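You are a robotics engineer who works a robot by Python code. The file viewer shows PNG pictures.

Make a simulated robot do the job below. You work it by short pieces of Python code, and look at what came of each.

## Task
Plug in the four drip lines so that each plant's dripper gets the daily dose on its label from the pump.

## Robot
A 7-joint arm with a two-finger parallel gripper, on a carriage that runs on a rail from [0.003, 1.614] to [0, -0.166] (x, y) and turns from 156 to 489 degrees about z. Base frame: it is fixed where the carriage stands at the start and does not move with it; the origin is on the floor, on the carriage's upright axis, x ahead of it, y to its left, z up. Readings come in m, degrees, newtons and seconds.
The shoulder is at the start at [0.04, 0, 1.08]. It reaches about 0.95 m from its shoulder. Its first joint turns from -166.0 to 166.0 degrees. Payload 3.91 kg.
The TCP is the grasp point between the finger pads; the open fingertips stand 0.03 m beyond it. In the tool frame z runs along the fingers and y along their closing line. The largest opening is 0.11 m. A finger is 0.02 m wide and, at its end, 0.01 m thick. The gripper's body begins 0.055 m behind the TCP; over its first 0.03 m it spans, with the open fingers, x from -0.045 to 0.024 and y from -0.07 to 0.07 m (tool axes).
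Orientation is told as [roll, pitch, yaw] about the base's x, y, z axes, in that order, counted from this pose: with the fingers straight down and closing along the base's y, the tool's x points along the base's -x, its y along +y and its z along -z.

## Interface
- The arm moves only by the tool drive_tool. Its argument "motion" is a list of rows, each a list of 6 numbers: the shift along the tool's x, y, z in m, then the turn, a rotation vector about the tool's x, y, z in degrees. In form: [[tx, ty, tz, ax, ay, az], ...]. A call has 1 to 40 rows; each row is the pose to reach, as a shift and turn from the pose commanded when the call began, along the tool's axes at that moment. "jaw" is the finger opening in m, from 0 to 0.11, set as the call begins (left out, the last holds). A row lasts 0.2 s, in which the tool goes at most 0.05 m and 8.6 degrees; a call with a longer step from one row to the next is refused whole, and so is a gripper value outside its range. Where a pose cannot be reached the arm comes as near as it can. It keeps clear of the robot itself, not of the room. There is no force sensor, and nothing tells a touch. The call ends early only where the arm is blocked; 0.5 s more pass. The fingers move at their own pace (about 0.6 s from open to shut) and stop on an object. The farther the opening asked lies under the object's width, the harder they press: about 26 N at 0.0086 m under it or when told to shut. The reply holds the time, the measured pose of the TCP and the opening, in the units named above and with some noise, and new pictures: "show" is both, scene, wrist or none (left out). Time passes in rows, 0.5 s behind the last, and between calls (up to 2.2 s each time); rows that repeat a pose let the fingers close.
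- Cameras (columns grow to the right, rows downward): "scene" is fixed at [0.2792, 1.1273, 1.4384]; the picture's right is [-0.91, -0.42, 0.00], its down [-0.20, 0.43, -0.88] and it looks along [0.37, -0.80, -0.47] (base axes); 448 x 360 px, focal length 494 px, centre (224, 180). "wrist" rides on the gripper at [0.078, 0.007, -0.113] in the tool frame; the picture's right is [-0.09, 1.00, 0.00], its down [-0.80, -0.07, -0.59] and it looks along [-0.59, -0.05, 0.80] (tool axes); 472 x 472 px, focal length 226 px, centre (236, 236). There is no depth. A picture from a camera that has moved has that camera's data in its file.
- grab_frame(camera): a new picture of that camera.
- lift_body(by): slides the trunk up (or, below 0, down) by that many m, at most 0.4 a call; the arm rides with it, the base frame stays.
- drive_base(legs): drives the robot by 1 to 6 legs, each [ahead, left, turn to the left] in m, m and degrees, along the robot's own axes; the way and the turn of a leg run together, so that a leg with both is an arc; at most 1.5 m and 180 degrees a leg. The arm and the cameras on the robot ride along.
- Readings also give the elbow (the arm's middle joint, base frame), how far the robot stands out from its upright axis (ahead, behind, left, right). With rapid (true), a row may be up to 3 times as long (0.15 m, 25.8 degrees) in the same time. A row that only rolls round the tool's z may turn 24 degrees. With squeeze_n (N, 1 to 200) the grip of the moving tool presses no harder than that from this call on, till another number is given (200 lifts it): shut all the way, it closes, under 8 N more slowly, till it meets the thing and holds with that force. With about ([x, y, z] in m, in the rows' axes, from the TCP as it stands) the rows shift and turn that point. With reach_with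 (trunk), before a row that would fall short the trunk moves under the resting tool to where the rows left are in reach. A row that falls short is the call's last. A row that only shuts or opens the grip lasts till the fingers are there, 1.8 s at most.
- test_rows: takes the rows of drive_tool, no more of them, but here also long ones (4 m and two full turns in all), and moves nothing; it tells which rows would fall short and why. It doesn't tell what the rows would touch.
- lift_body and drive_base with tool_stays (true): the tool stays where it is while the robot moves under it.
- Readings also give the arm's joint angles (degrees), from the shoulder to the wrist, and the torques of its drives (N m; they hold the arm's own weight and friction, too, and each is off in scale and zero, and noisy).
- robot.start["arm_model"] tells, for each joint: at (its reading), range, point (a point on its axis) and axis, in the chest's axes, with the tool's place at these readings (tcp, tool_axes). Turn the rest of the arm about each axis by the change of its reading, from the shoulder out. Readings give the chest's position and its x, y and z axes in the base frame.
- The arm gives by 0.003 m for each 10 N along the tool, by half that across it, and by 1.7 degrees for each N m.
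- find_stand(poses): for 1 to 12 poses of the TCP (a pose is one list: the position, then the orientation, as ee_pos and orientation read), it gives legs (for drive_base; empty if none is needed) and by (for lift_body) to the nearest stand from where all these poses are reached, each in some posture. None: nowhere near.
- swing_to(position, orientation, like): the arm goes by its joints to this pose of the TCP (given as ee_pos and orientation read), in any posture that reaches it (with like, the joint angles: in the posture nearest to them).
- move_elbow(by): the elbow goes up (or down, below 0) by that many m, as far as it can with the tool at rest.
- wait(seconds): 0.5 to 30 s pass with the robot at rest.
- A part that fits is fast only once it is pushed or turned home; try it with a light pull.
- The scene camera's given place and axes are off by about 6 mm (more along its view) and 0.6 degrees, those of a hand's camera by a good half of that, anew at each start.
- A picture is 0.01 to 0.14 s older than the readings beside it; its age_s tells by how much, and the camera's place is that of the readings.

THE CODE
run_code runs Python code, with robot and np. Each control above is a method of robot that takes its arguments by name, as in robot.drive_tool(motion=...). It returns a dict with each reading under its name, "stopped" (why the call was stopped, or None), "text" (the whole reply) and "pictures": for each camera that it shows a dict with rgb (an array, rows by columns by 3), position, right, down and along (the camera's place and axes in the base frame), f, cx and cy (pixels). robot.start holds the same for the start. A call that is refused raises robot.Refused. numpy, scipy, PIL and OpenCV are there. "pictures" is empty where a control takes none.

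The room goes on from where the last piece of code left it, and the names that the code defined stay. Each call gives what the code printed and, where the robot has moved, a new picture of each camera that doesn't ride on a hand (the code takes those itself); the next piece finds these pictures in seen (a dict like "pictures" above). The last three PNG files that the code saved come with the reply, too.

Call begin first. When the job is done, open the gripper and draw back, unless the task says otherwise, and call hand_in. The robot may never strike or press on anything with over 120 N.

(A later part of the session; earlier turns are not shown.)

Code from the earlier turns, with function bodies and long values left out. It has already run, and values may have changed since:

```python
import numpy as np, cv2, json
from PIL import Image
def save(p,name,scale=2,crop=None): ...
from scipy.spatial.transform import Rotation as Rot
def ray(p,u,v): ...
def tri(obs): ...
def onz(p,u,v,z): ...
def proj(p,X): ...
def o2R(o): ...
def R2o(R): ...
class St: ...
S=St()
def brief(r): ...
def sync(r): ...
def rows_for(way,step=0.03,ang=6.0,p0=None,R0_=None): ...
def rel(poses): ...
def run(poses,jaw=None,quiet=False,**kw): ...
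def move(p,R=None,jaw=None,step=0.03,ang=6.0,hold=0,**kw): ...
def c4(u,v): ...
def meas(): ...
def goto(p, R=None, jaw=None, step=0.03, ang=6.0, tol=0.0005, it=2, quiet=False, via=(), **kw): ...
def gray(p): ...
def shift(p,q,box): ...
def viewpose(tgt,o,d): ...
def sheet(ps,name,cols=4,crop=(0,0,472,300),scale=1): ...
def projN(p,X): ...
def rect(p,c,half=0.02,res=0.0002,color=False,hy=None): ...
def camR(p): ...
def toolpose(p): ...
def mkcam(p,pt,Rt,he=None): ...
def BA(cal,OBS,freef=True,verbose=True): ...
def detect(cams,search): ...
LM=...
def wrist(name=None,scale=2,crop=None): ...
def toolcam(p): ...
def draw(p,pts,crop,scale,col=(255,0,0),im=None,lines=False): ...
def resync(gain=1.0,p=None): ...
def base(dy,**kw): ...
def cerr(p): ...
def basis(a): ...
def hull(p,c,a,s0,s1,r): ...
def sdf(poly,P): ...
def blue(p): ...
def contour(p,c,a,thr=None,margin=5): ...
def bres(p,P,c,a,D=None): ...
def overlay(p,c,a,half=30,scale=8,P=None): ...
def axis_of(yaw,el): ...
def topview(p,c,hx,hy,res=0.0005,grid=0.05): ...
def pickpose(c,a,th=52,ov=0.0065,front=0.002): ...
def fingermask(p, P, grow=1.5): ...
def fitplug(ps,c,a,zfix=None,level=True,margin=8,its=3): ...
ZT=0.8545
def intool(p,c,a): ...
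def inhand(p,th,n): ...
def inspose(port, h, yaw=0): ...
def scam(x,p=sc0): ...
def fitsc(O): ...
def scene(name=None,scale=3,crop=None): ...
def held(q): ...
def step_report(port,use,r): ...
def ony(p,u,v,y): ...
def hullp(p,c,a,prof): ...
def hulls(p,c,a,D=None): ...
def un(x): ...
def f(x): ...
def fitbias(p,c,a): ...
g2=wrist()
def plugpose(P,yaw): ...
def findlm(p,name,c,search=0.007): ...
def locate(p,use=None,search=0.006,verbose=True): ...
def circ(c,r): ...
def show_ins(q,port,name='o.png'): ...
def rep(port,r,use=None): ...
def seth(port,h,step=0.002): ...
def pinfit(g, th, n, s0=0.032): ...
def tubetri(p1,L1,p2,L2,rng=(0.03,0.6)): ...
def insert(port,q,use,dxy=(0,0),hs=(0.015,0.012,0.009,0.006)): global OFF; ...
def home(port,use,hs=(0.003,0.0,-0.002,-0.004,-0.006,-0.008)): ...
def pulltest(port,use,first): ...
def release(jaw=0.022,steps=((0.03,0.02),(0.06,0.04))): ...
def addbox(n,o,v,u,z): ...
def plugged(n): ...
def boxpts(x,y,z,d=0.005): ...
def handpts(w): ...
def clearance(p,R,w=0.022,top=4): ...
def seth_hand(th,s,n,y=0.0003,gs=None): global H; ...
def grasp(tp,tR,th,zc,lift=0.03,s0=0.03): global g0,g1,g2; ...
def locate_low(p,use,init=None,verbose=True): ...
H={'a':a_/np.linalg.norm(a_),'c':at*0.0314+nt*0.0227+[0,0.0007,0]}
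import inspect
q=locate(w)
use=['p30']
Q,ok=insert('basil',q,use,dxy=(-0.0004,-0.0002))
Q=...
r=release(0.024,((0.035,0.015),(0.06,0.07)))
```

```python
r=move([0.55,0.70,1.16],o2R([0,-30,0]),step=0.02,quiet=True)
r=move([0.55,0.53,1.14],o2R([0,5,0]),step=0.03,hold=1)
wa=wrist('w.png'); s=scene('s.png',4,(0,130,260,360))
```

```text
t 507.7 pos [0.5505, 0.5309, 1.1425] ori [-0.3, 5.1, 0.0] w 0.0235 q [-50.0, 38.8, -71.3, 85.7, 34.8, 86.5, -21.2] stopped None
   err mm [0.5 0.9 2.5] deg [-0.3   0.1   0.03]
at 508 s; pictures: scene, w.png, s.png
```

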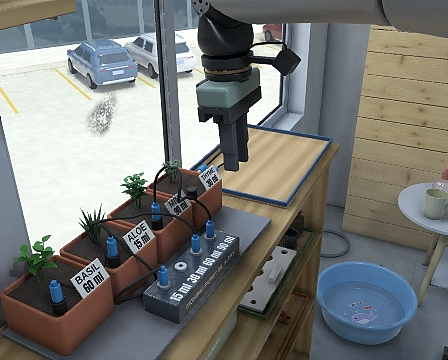

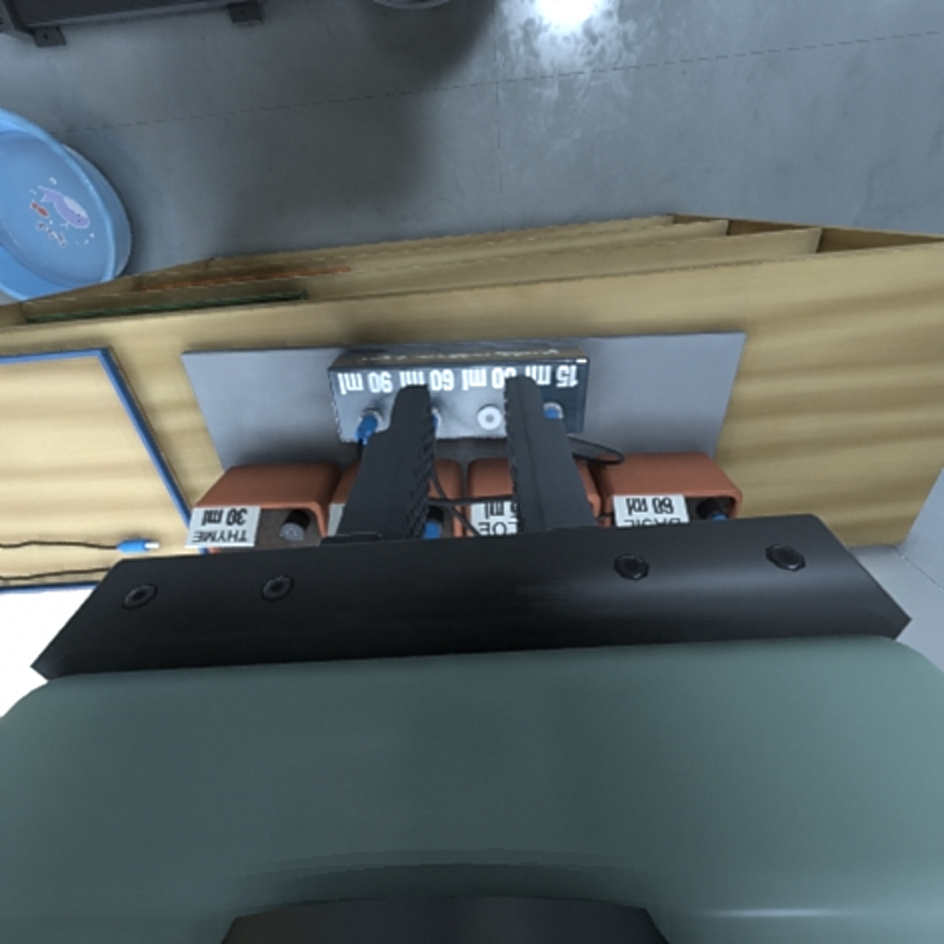

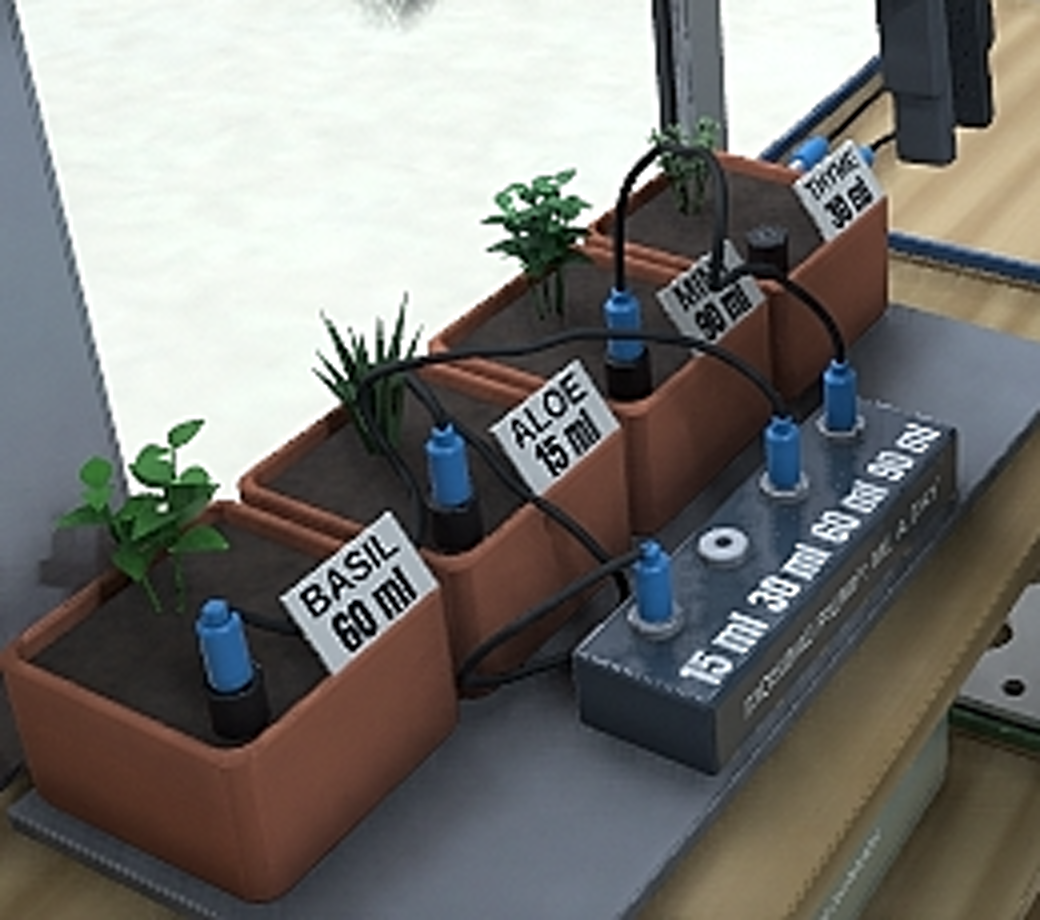

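```python
r=base(-0.47)
r=move([0.62,0.07,1.10],o2R([0,-10,0]),step=0.03,hold=1)
wa=wrist('w.png')
print(S.last['chest position'])
```

```text
t 510.6 pos [0.5497, 0.0748, 1.1433] ori [-0.2, 5.1, 0.3] w 0.0235 q [-50.1, 38.8, -71.3, 85.7, 34.8, 86.4, -21.2] stopped None
[0.0022, 0.0128, 1.5] [0.0015, 0.0115, 1.0801]
t 512.5 pos [0.619, 0.07, 1.0998] ori [0.2, -9.9, 0.2] w 0.0235 q [-46.7, 42.5, -67.8, 86.8, 44.1, 68.6, -24.3] stopped None
   err mm [-1.   0.  -0.2] deg [0.2  0.1  0.23]
[0.0015, 0.0112, 1.0801]
at 513 s; pictures: scene, w.png
```

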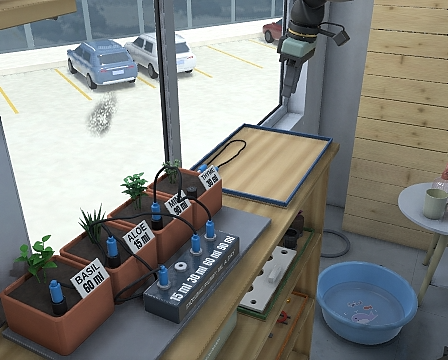

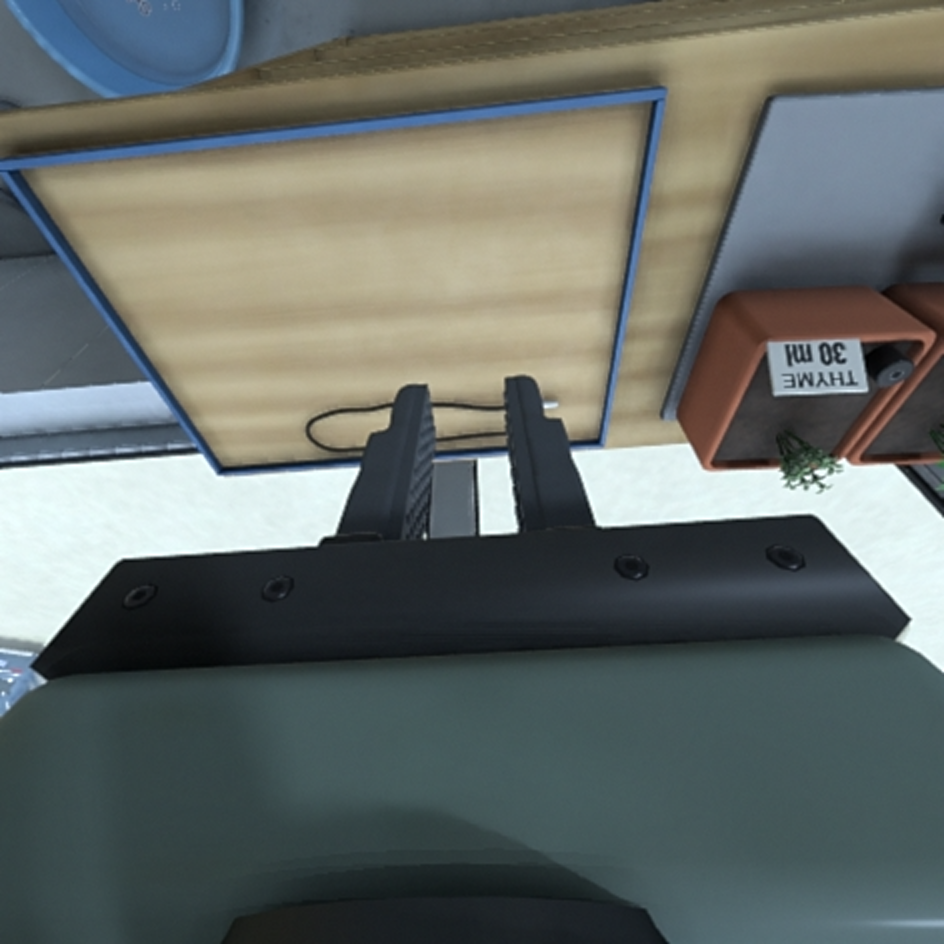

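```python
c0=np.array([0.798,0.1274,0.8545]); 
def gp(th,yaw,roll,c=c0,ov=0.0065):
    a=np.array([np.sin(np.radians(yaw)),np.cos(np.radians(yaw)),0])
    m=c-np.array([0,1,0])*0.012; cc=m+a*0.012
    tp,tR=pickpose(cc,a,th,ov=ov)
    Rr=Rot.from_rotvec(-a*np.radians(roll)).as_matrix()
    return cc+Rr@(tp-cc),Rr@tR
for th,yaw,roll in [(50,0,0),(50,5,0),(50,10,0),(50,5,3),(50,8,3),(50,0,5)]:
    tp,tR=gp(th,yaw,roll)
    t=robot.test_rows(motion=rel([(tp+[0,0,0.04],tR),(tp,tR)]))
    print(th,yaw,roll,tp,tR[:,2],t['text'][:400])
```

```text
50 0 0 [0.798  0.096  0.8749] [ 0.      0.766  -0.6428] would fall short: row 1, 2 (row 1: the arm is stretched; short by 0.044 m and 17.0 degrees; no clear posture reaches the last pose from here; it does with the tool turned by [0.0, -19.0, -23.0] degrees about the base axes; with reach_with the robot looks for a place from which the rows are in reach)
50 5 0 [0.7963 0.0961 0.8749] [ 0.0668  0.7631 -0.6428] would fall short: row 2 (row 2: the arm is stretched; short by 0.02 m and 0.0 degrees; the last pose is in reach with the trunk moved by -0.05 m; with reach_with the robot looks for a place from which the rows are in reach)
50 10 0 [0.7946 0.0963 0.8749] [ 0.133   0.7544 -0.6428] every row is in reach
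50 5 3 [0.7952 0.0962 0.8749] [ 0.1003  0.7602 -0.6419] every row is in reach
50 8 3 [0.7942 0.0963 0.8749] [ 0.1399  0.7539 -0.6419] every row is in reach
50 0 5 [0.7962 0.096  0.8749] [ 0.056   0.766  -0.6403] would fall short: row 1, 2 (row 1: the arm is stretched; short by 0.008 m and 3.0 degrees; no clear posture reaches the last pose from here; it does with the tool turned by [2.0, -19.0, -23.0] degrees about the base axes; with reach_with the robot looks for a place from which the rows are in reach)
at 513 s; pictures: scene
```

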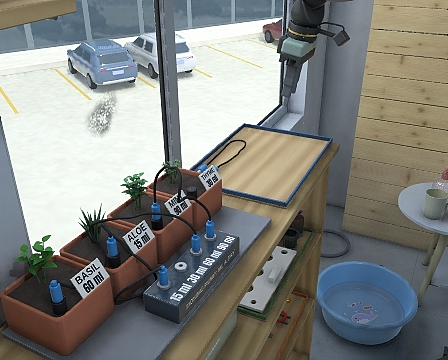

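```python
tp,tR=gp(50,8,2,ov=0.006)
t=robot.test_rows(motion=rel([(tp+[-0.06,0,0.12],tR),(tp+[0,0,0.03],tR),(tp,tR)])); print(t['text'])
if 'every row' in t['text']:
    r=move(tp+[-0.06,0,0.12],tR,jaw=0.024,step=0.03)
    r=move(tp+[0,0,0.03],tR,step=0.015,hold=2)
    p=wrist('w.png')
    c,a,e,Ps=fitplug([p],c0,[0,1,0],ZT); print(c,a,e, p['pt']-S.p)
    Image.fromarray(overlay(p,c,a,45,9)).save('o.png')
```

```text
every row is in reach
t 516.7 pos [0.734, 0.0966, 0.9938] ori [2.8, 50.0, -95.7] w 0.0235 q [-13.3, 63.1, -44.3, 62.3, 88.9, 89.1, 60.9] stopped None
   err mm [-0.6  0.3 -1.6] deg [0.06 0.19 0.16]
t 518.8 pos [0.7935, 0.0968, 0.9076] ori [3.1, 50.0, -95.6] w 0.0235 q [-3.3, 80.6, -39.3, 33.2, 90.4, 84.6, 70.5] stopped None
   err mm [-1.1  0.5  2.2] deg [0.04 0.   0.03]
[0.7988 0.1264 0.8545] [ 0.0007  1.     -0.    ] 0.08154405177373254 [-0.0017 -0.0001  0.    ]
at 519 s; pictures: scene, w.png, o.png
```

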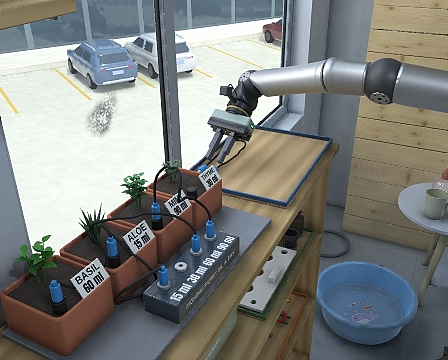

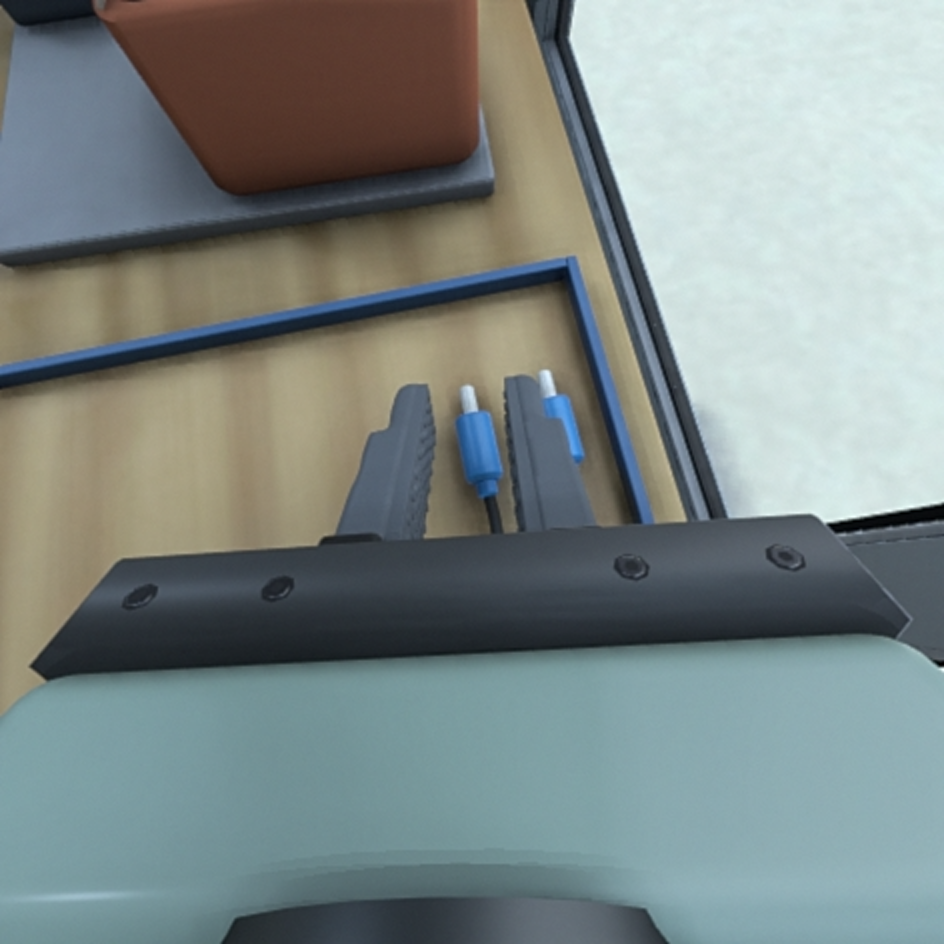

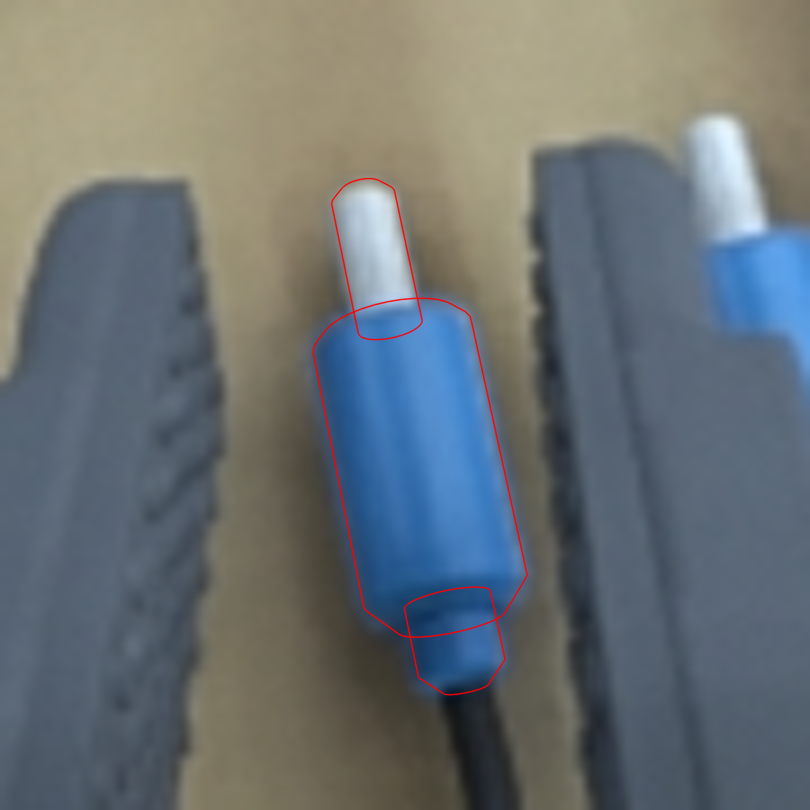

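```python
d=(c-c0)-(p['pt']-S.p); d[2]=0; tp2=tp+d*[0.85,1,0]; print(d)
t=robot.test_rows(motion=rel([(tp2+[0,0,0.008],tR),(tp2,tR)])); print(t['text'])
if 'every row' in t['text']:
    grasp(tp2,tR,50,ZT,s0=0.032)
    print(H)
    save(g2,'w.png',2) if False else None
```

```text
[ 0.0025 -0.0009  0.    ]
every row is in reach
tq [0.09, -28.58, -2.43, -6.33]
z err [ 0.1  0.9  0.5 -0.4] tq [-0.02, -28.13, -2.33, -5.99] None
width 0.0138
n 0.021505051326858985
pin fit s,y mm [31.9679  0.3575] bias px -0.43 res 0.13
{'a': array([0.6428, 0.    , 0.766 ]), 'c': array([0.0039, 0.0001, 0.0381])}
at 523 s; pictures: scene, o.png
```

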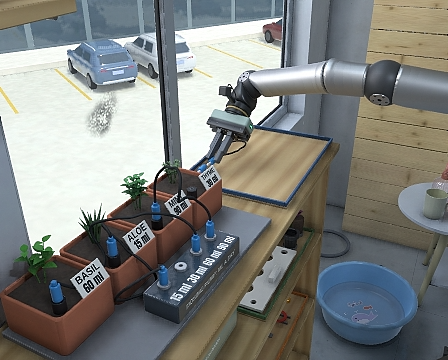

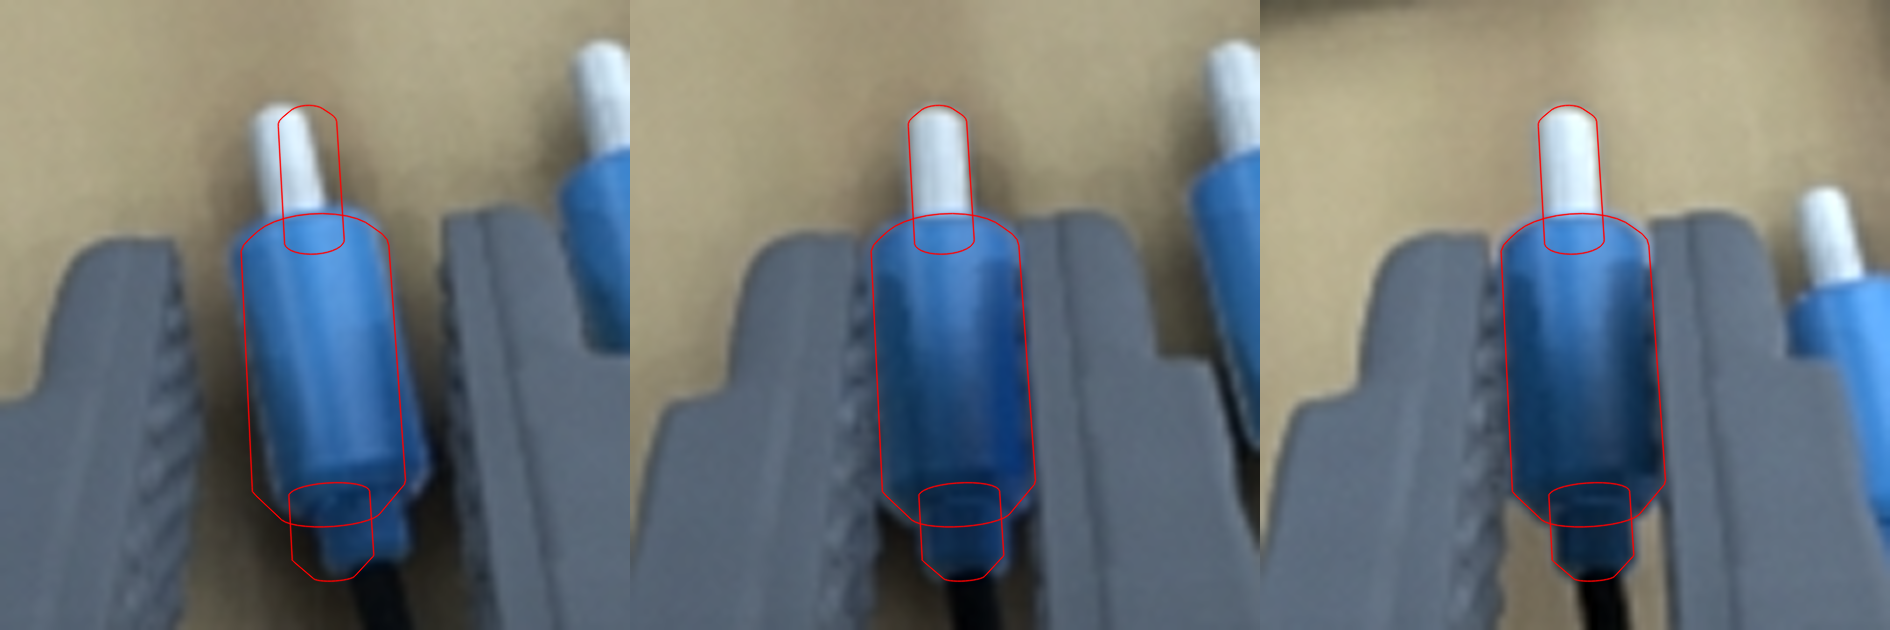

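```python
_,R0y=pickpose(c0,[0,1,0],50)
Q=[]
for x in (0.75,0.70,0.65):
    r=move([x,0.096,0.905],R0y,step=0.012,hold=1,quiet=True); Q.append(wrist())
brief(r)
sheet(Q,'g.png',3,(100,60,400,300),2)
s=scene('s.png',5,(170,90,340,220))
```

```text
t 527.3 pos [0.6485, 0.0962, 0.9056] ori [0.0, 50.2, -89.9] w 0.0138 q [-16.5, 62.5, -41.4, 80.7, 84.9, 89.4, 41.5] stopped None
at 527 s; pictures: scene, g.png, s.png
```

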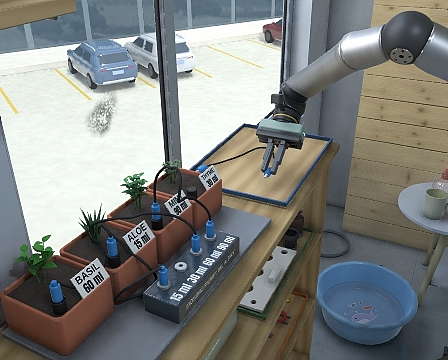

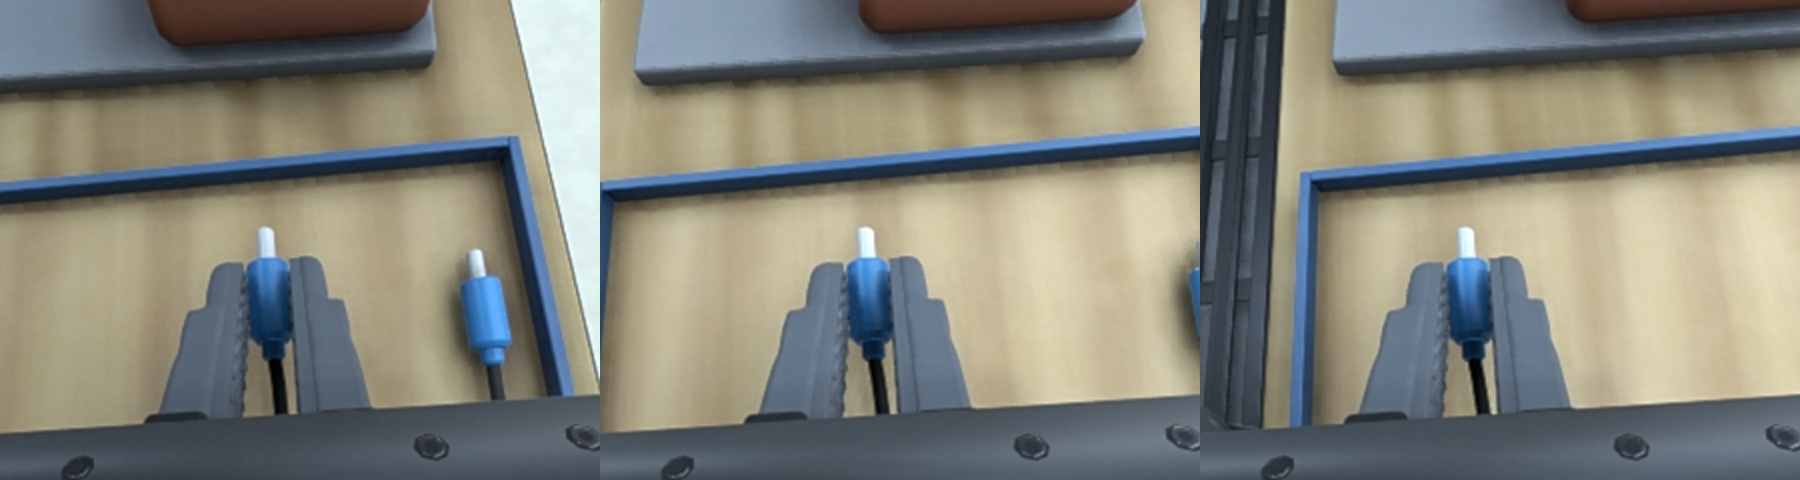

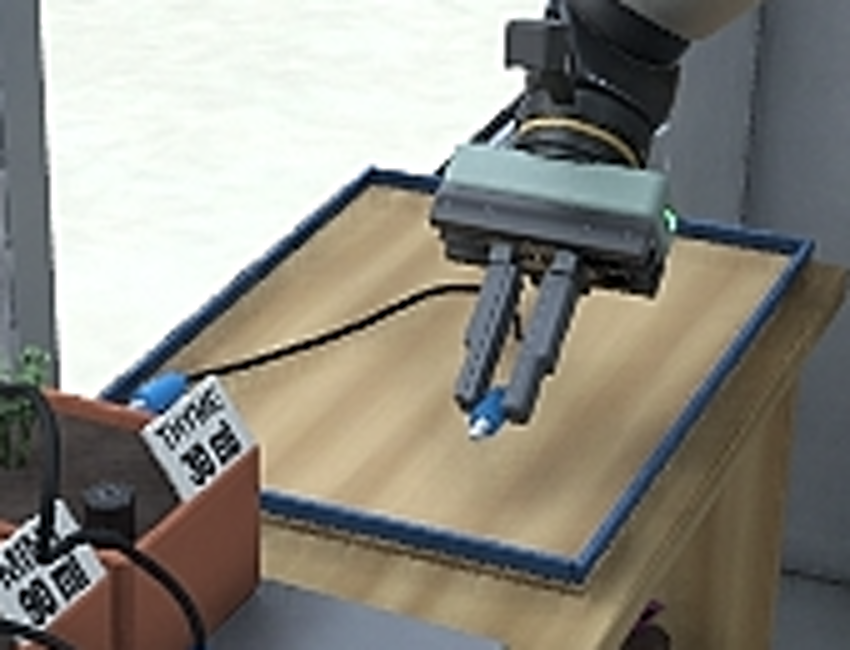

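```python
s=scene()
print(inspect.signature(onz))
for uv in [(345,222),(440,248),(330,215)]: print(onz(s,uv,0.0))
Rz=lambda d: Rot.from_euler('z',d,degrees=True).as_matrix()
Q=[]
for P,yw in (([0.58,0.0,0.96],-10),([0.54,-0.06,1.0],-20),([0.50,-0.10,1.02],-25)):
    r=move(P,Rz(yw)@R0y,step=0.015,hold=1,quiet=True); Q.append(scene()); brief(r)
sheet(Q,'g.png',3,(170,70,380,220),3)
w=wrist('w.png')
```

```text
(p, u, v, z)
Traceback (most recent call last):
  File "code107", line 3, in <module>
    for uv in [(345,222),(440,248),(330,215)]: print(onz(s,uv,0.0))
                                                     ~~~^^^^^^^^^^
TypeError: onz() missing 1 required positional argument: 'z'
at 527 s; pictures: none, as the robot has not moved
```

```python
for uv in [(345,222),(440,248),(330,215)]: print(onz(s,*uv,0.0))
Rz=lambda d: Rot.from_euler('z',d,degrees=True).as_matrix()
print(S.last['elbow'] if 'elbow' in S.last else S.last.keys())
```

```text
[ 0.6538 -1.1335  0.    ]
[ 0.1806 -1.102   0.    ]
[ 0.7434 -1.1675  0.    ]
[0.3811, 0.0916, 1.2239]
at 527 s; pictures: none, as the robot has not moved
```

```python
Q=[]
for P,yw in (([0.58,0.0,0.96],-10),([0.54,-0.06,1.0],-20),([0.50,-0.10,1.02],-25)):
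    r=move(P,Rz(yw)@R0y,step=0.015,hold=1,quiet=True); Q.append(scene()); brief(r)
sheet(Q,'g.png',3,(170,70,380,220),3)
w=wrist('w.png')
```

```text
t 529.7 pos [0.5789, 0.0017, 0.9589] ori [0.2, 50.1, -99.7] w 0.0138 q [-14.7, 51.8, -48.9, 99.2, 82.1, 91.7, 35.0] stopped None
t 531.5 pos [0.5378, -0.0599, 0.9985] ori [0.1, 50.0, -109.6] w 0.0138 q [-12.5, 45.3, -54.5, 107.5, 80.4, 91.8, 35.1] stopped None
t 533.1 pos [0.4982, -0.0994, 1.0194] ori [-0.1, 49.7, -114.8] w 0.0138 q [-10.6, 41.3, -59.0, 112.6, 77.3, 92.7, 34.0] stopped None
at 534 s; pictures: scene, g.png, w.png
```

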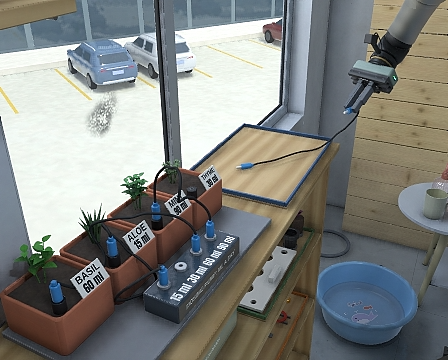

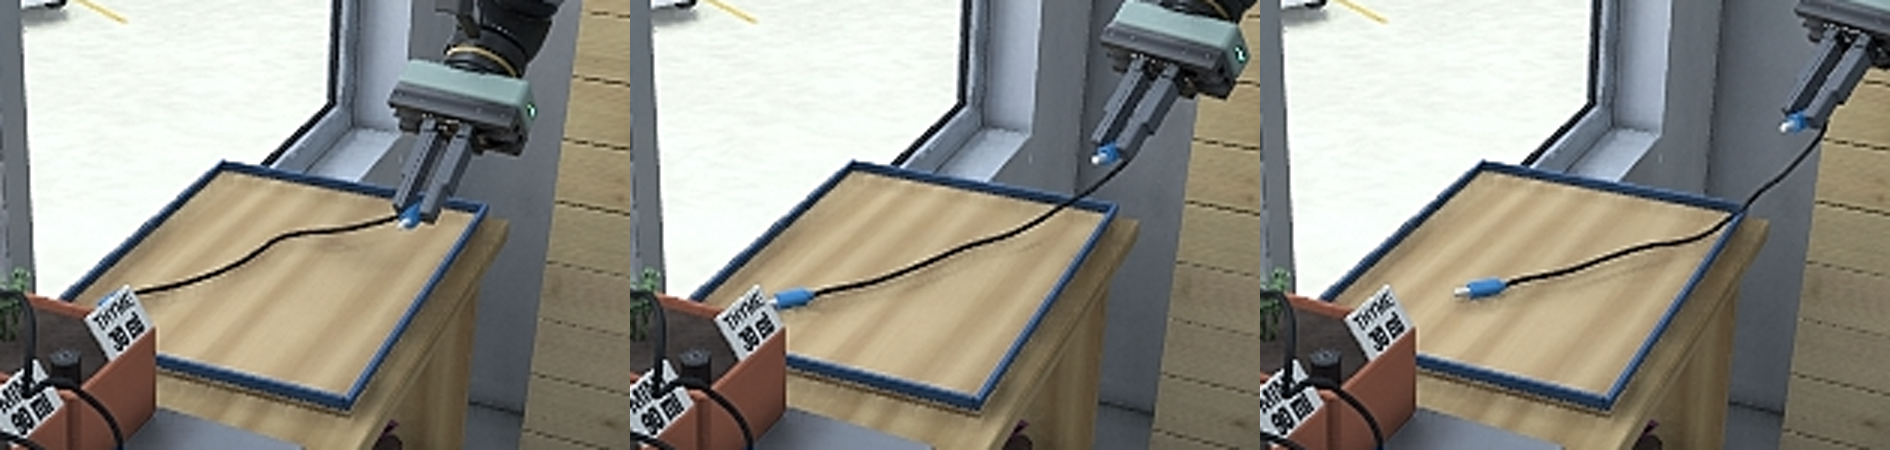

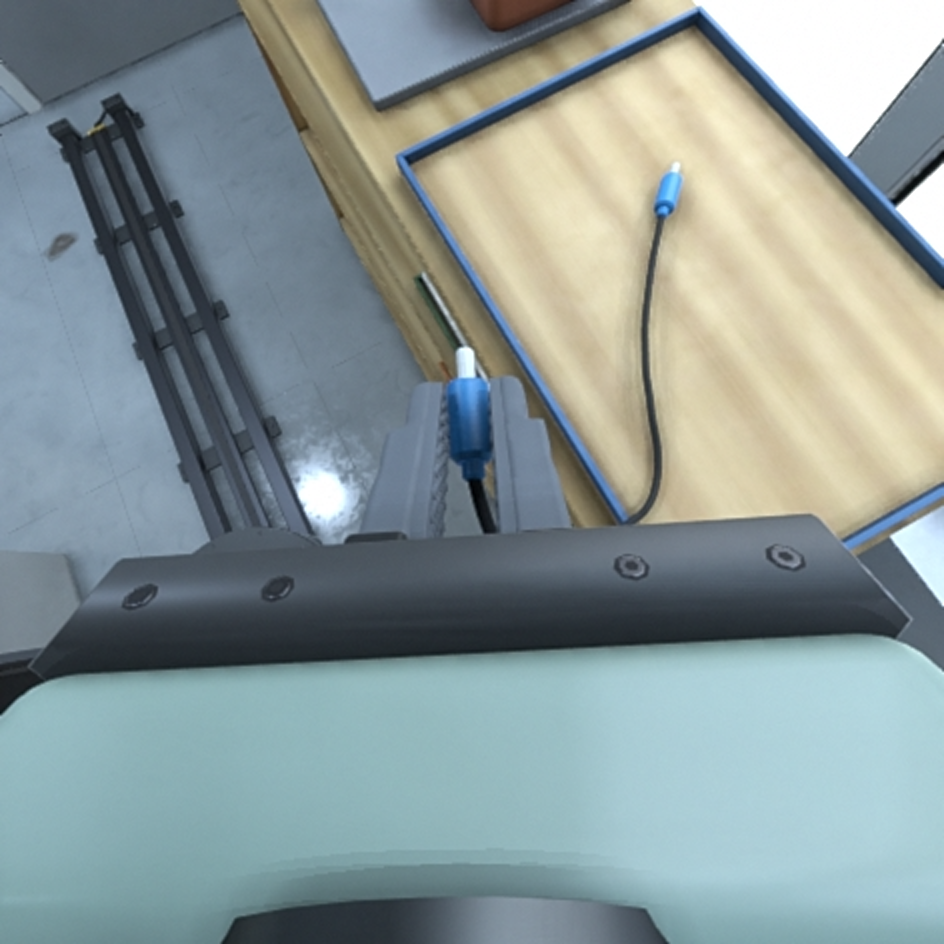

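```python
Q=[]
r=move([0.56,0.0,1.03],R0y,step=0.02,quiet=True); Q.append(scene())
r=base(0.12); Q.append(scene())
ph,Rh=inspose('thyme',0.045,0)
way=[(np.array([0.62,0.22,1.07]),Rh)]
t=robot.test_rows(motion=rel(way+[(ph,Rh)])); print(t['text'])
if 'every row' in t['text']:
    r=move(*way[0],step=0.02,ang=6,hold=1); Q.append(scene())
sheet(Q,'g.png',3,(150,60,360,220),3)
w=wrist('w.png')
```

```text
t 538.9 pos [0.5589, 0.1203, 1.0294] ori [0.0, 49.9, -89.9] w 0.0137 q [-15.8, 46.1, -51.8, 95.6, 72.2, 99.5, 35.4] stopped None
[0.0006, 0.1297, 1.4] [-0.0, 0.1314, 1.0751]
every row is in reach
t 544.2 pos [0.6219, 0.2213, 1.0702] ori [0.2, -40.0, -0.2] w 0.0137 q [-55.5, 28.9, -57.9, 110.7, 57.8, 19.8, -38.1] stopped None
   err mm [1.9 1.3 0.2] deg [ 0.15 -0.   -0.07]
at 545 s; pictures: scene, g.png, w.png
```

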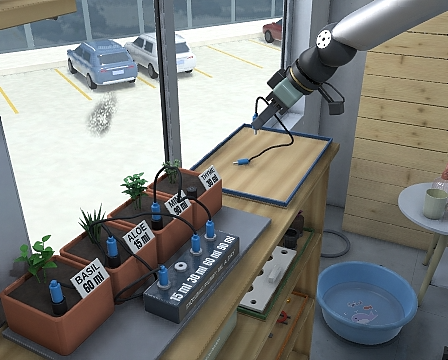

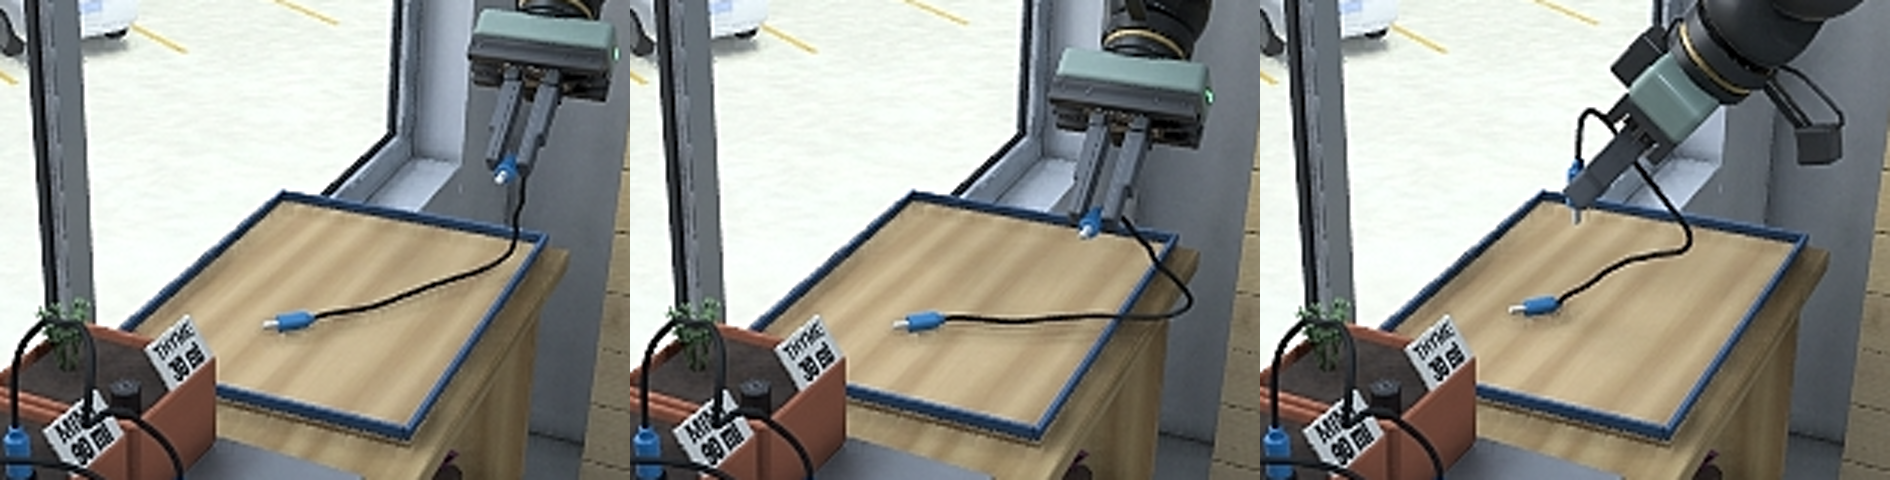

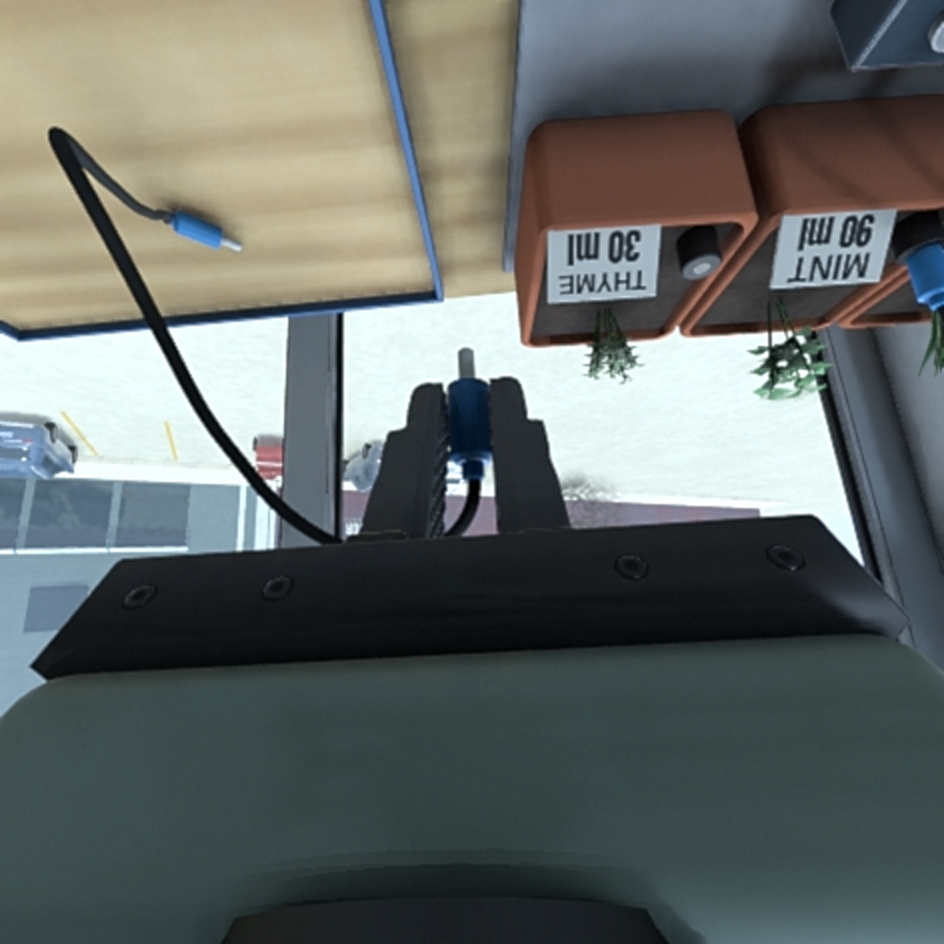

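```python
r=move(ph+[-0.02,-0.02,0.015],Rh,step=0.012,quiet=True)
r=move(ph,Rh,step=0.006,hold=2)
w=wrist('w.png'); q=locate(w); show_ins(q,'thyme'); print(q['pt']-S.p)
```

```text
t 551.4 pos [0.7086, 0.3521, 1.017] ori [0.2, -40.0, -0.3] w 0.0137 q [-56.3, 52.8, -58.2, 87.0, 59.7, 28.2, -17.9] stopped None
   err mm [ 1.7 -1.1 -0.5] deg [ 0.15 -0.   -0.17]
loc [('thyme', 0.95, [0.0, 0.0])] shift [0. 0. 0.] [ 0. -0.  0.]
front face - port mm [ 1.4  0.5 45.9] axis [-0.0002  0.0022 -1.    ]
[0.0014 0.0005 0.0009]
at 552 s; pictures: scene, w.png, o.png
```

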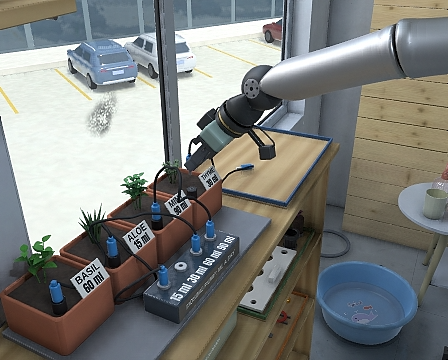

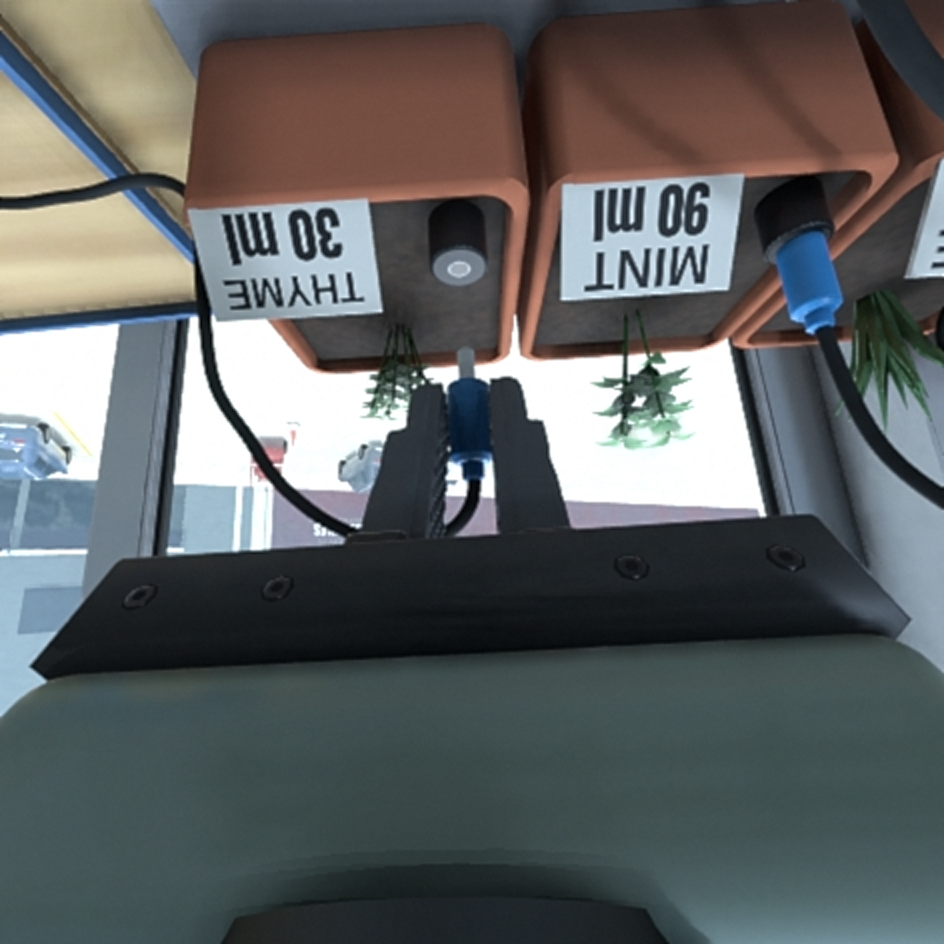

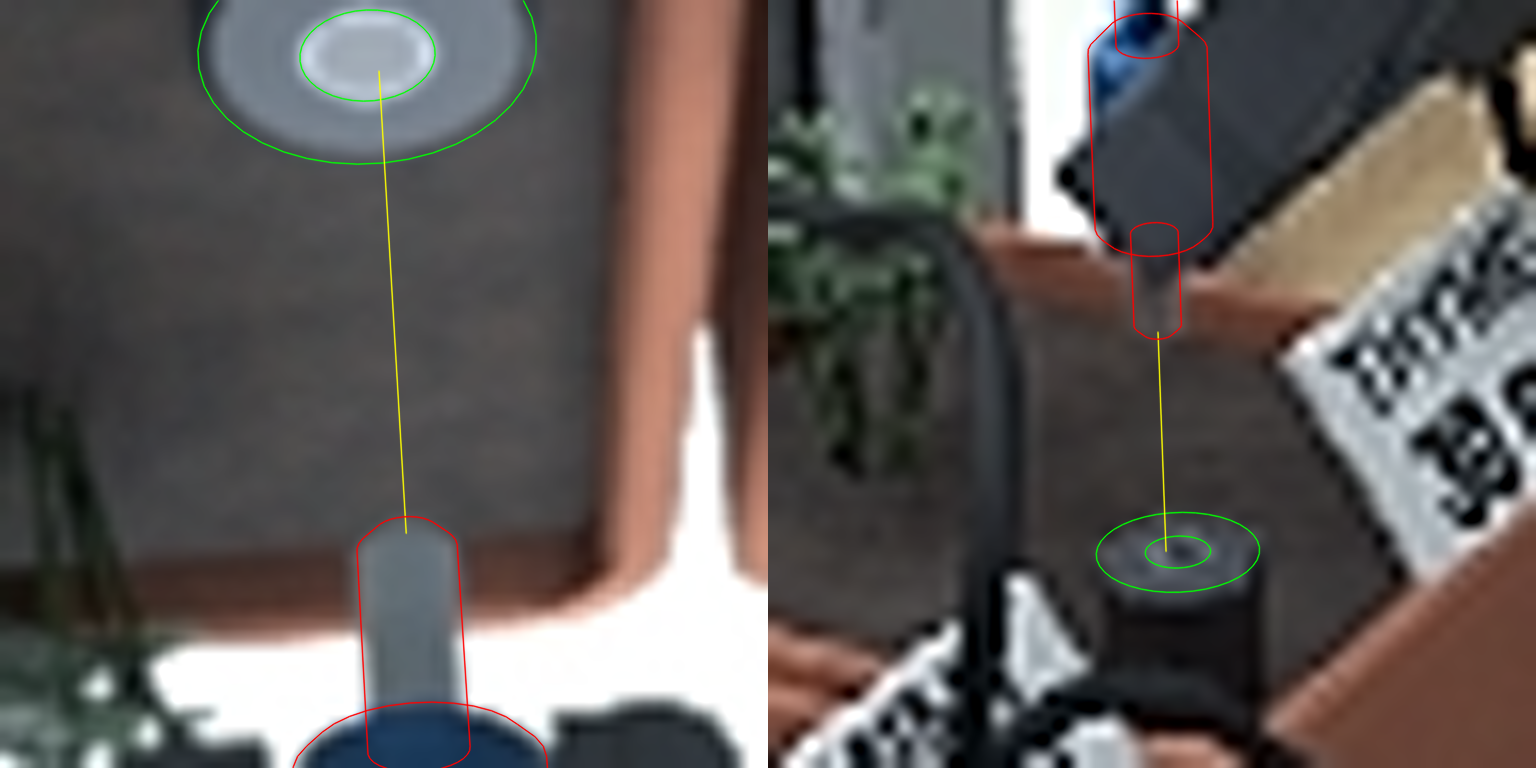

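```python
d=LM['thyme']-held(q)[0]; d[2]+=0.022; r=move(S.p+d,step=0.005,hold=2)
w=wrist('w.png'); q=locate(w); show_ins(q,'thyme')
```

```text
t 553.5 pos [0.7067, 0.3543, 0.9946] ori [0.2, -40.0, -0.3] w 0.0137 q [-55.3, 53.2, -55.4, 88.3, 61.2, 25.2, -19.8] stopped None
   err mm [1.2 1.6 1. ] deg [ 0.15 -0.   -0.17]
loc [('thyme', 0.95, [0.0, -0.02])] shift [-0.4  0.2 -0.7] [0. 0. 0.]
front face - port mm [-0.3 -0.2 23.1] axis [ 0.0007  0.0015 -1.    ]
at 554 s; pictures: scene, w.png, o.png
```

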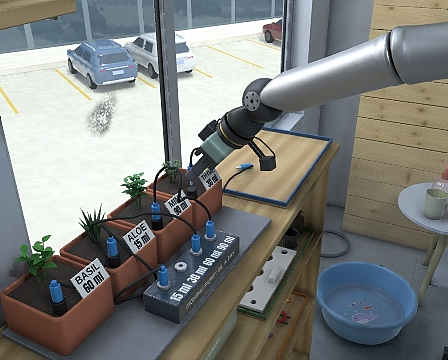

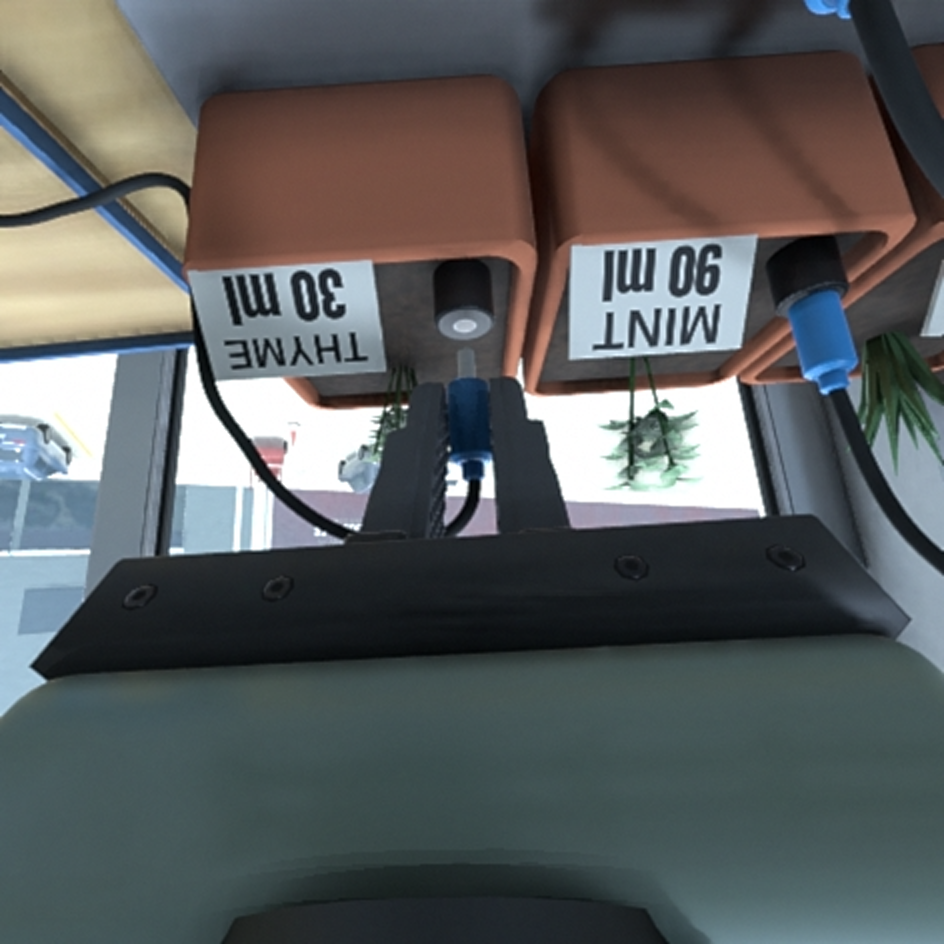

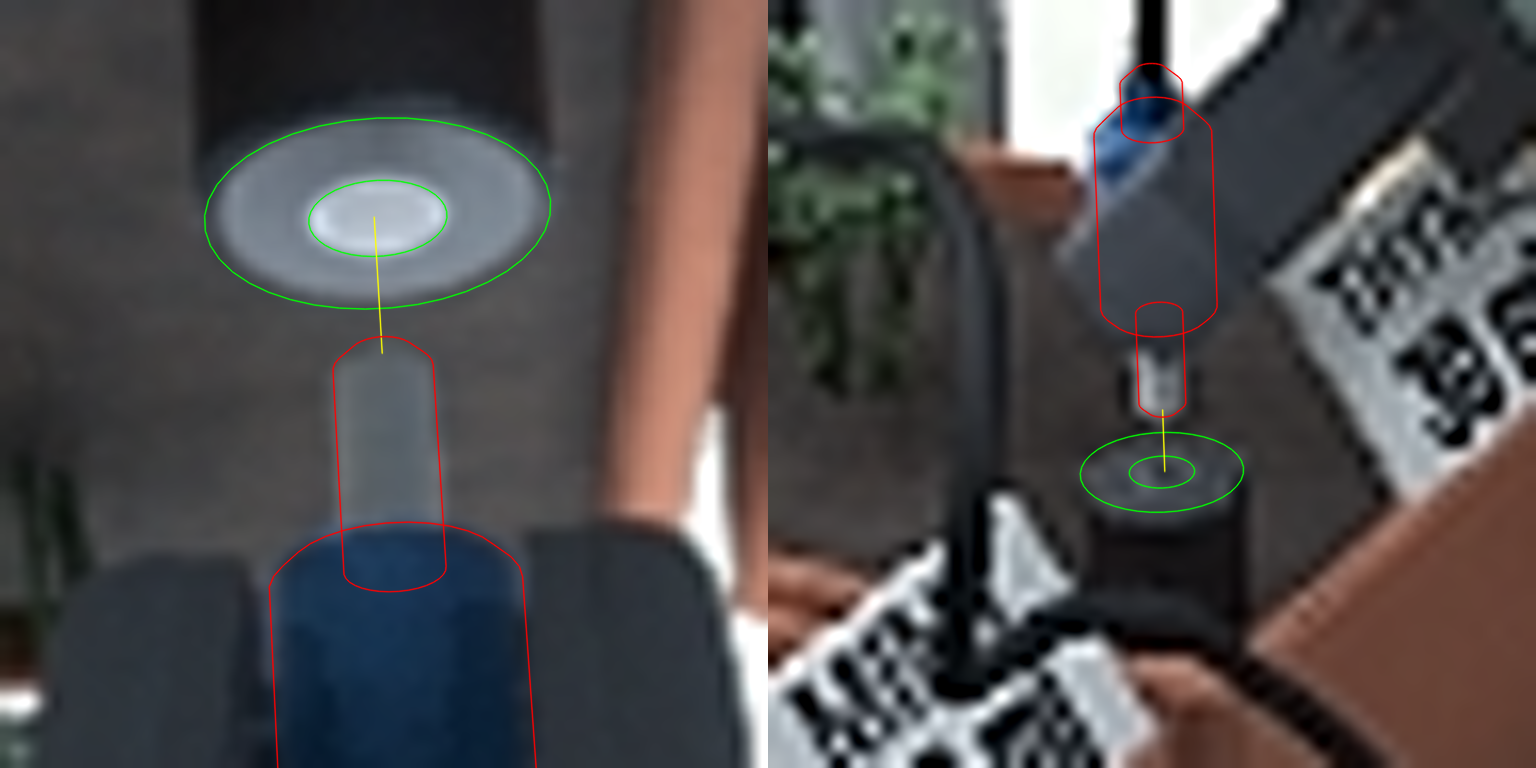

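```python
use=['p30']
Q,ok=insert('thyme',q,use,dxy=(-0.0007,0.0))
if ok: Q+=home('thyme',use)
sheet(Q,'g.png',5,(195,140,275,240),4.7)
```

```text
cmd h 15.0 | face-port [-0.1  0.1 14.2] lag -0.8 lm 0 tq [0.53, -21.61, -6.89, -5.87] 0.0137 None
cmd h 12.0 | face-port [-0.2 -0.8 12. ] lag 0.0 lm 0 tq [-0.41, -20.17, -7.0, -5.87] 0.0137 None
cmd h 9.0 | face-port [0.1 0.3 9.4] lag 0.4 lm 0 tq [-0.19, -19.97, -6.97, -6.09] 0.0137 None
cmd h 6.0 | face-port [-0.2  0.6  5.7] lag -0.3 lm 0 tq [0.86, -19.74, -5.84, -4.95] 0.0137 None
cmd h 3.0 | face-port [-0.8  0.   4.1] lag 1.1 lm 0 tq [0.7, -17.48, -4.63, -3.46] 0.0137 None
cmd h 0.0 | face-port [-1.   1.1  3.2] lag 3.2 lm 0 tq [0.54, -15.68, -3.48, -3.21] 0.0137 None
cmd h -2.0 | face-port [-0.   0.5  0.9] lag 2.9 lm 0 tq [1.11, -16.11, -4.45, -2.89] 0.0137 None
cmd h -4.0 | face-port [-0.5  0.7  0.3] lag 4.3 lm 0 tq [1.1, -16.29, -4.83, -4.13] 0.0137 None
cmd h -6.0 | face-port [-0.5  0.6 -0.3] lag 5.7 lm 0 tq [1.37, -15.13, -3.35, -1.94] 0.0137 None
cmd h -8.0 | face-port [-0.8 -0.6 -0.1] lag 7.9 lm 0 tq [1.07, -12.88, -2.28, -0.9] 0.0137 None
at 562 s; pictures: scene, g.png
```

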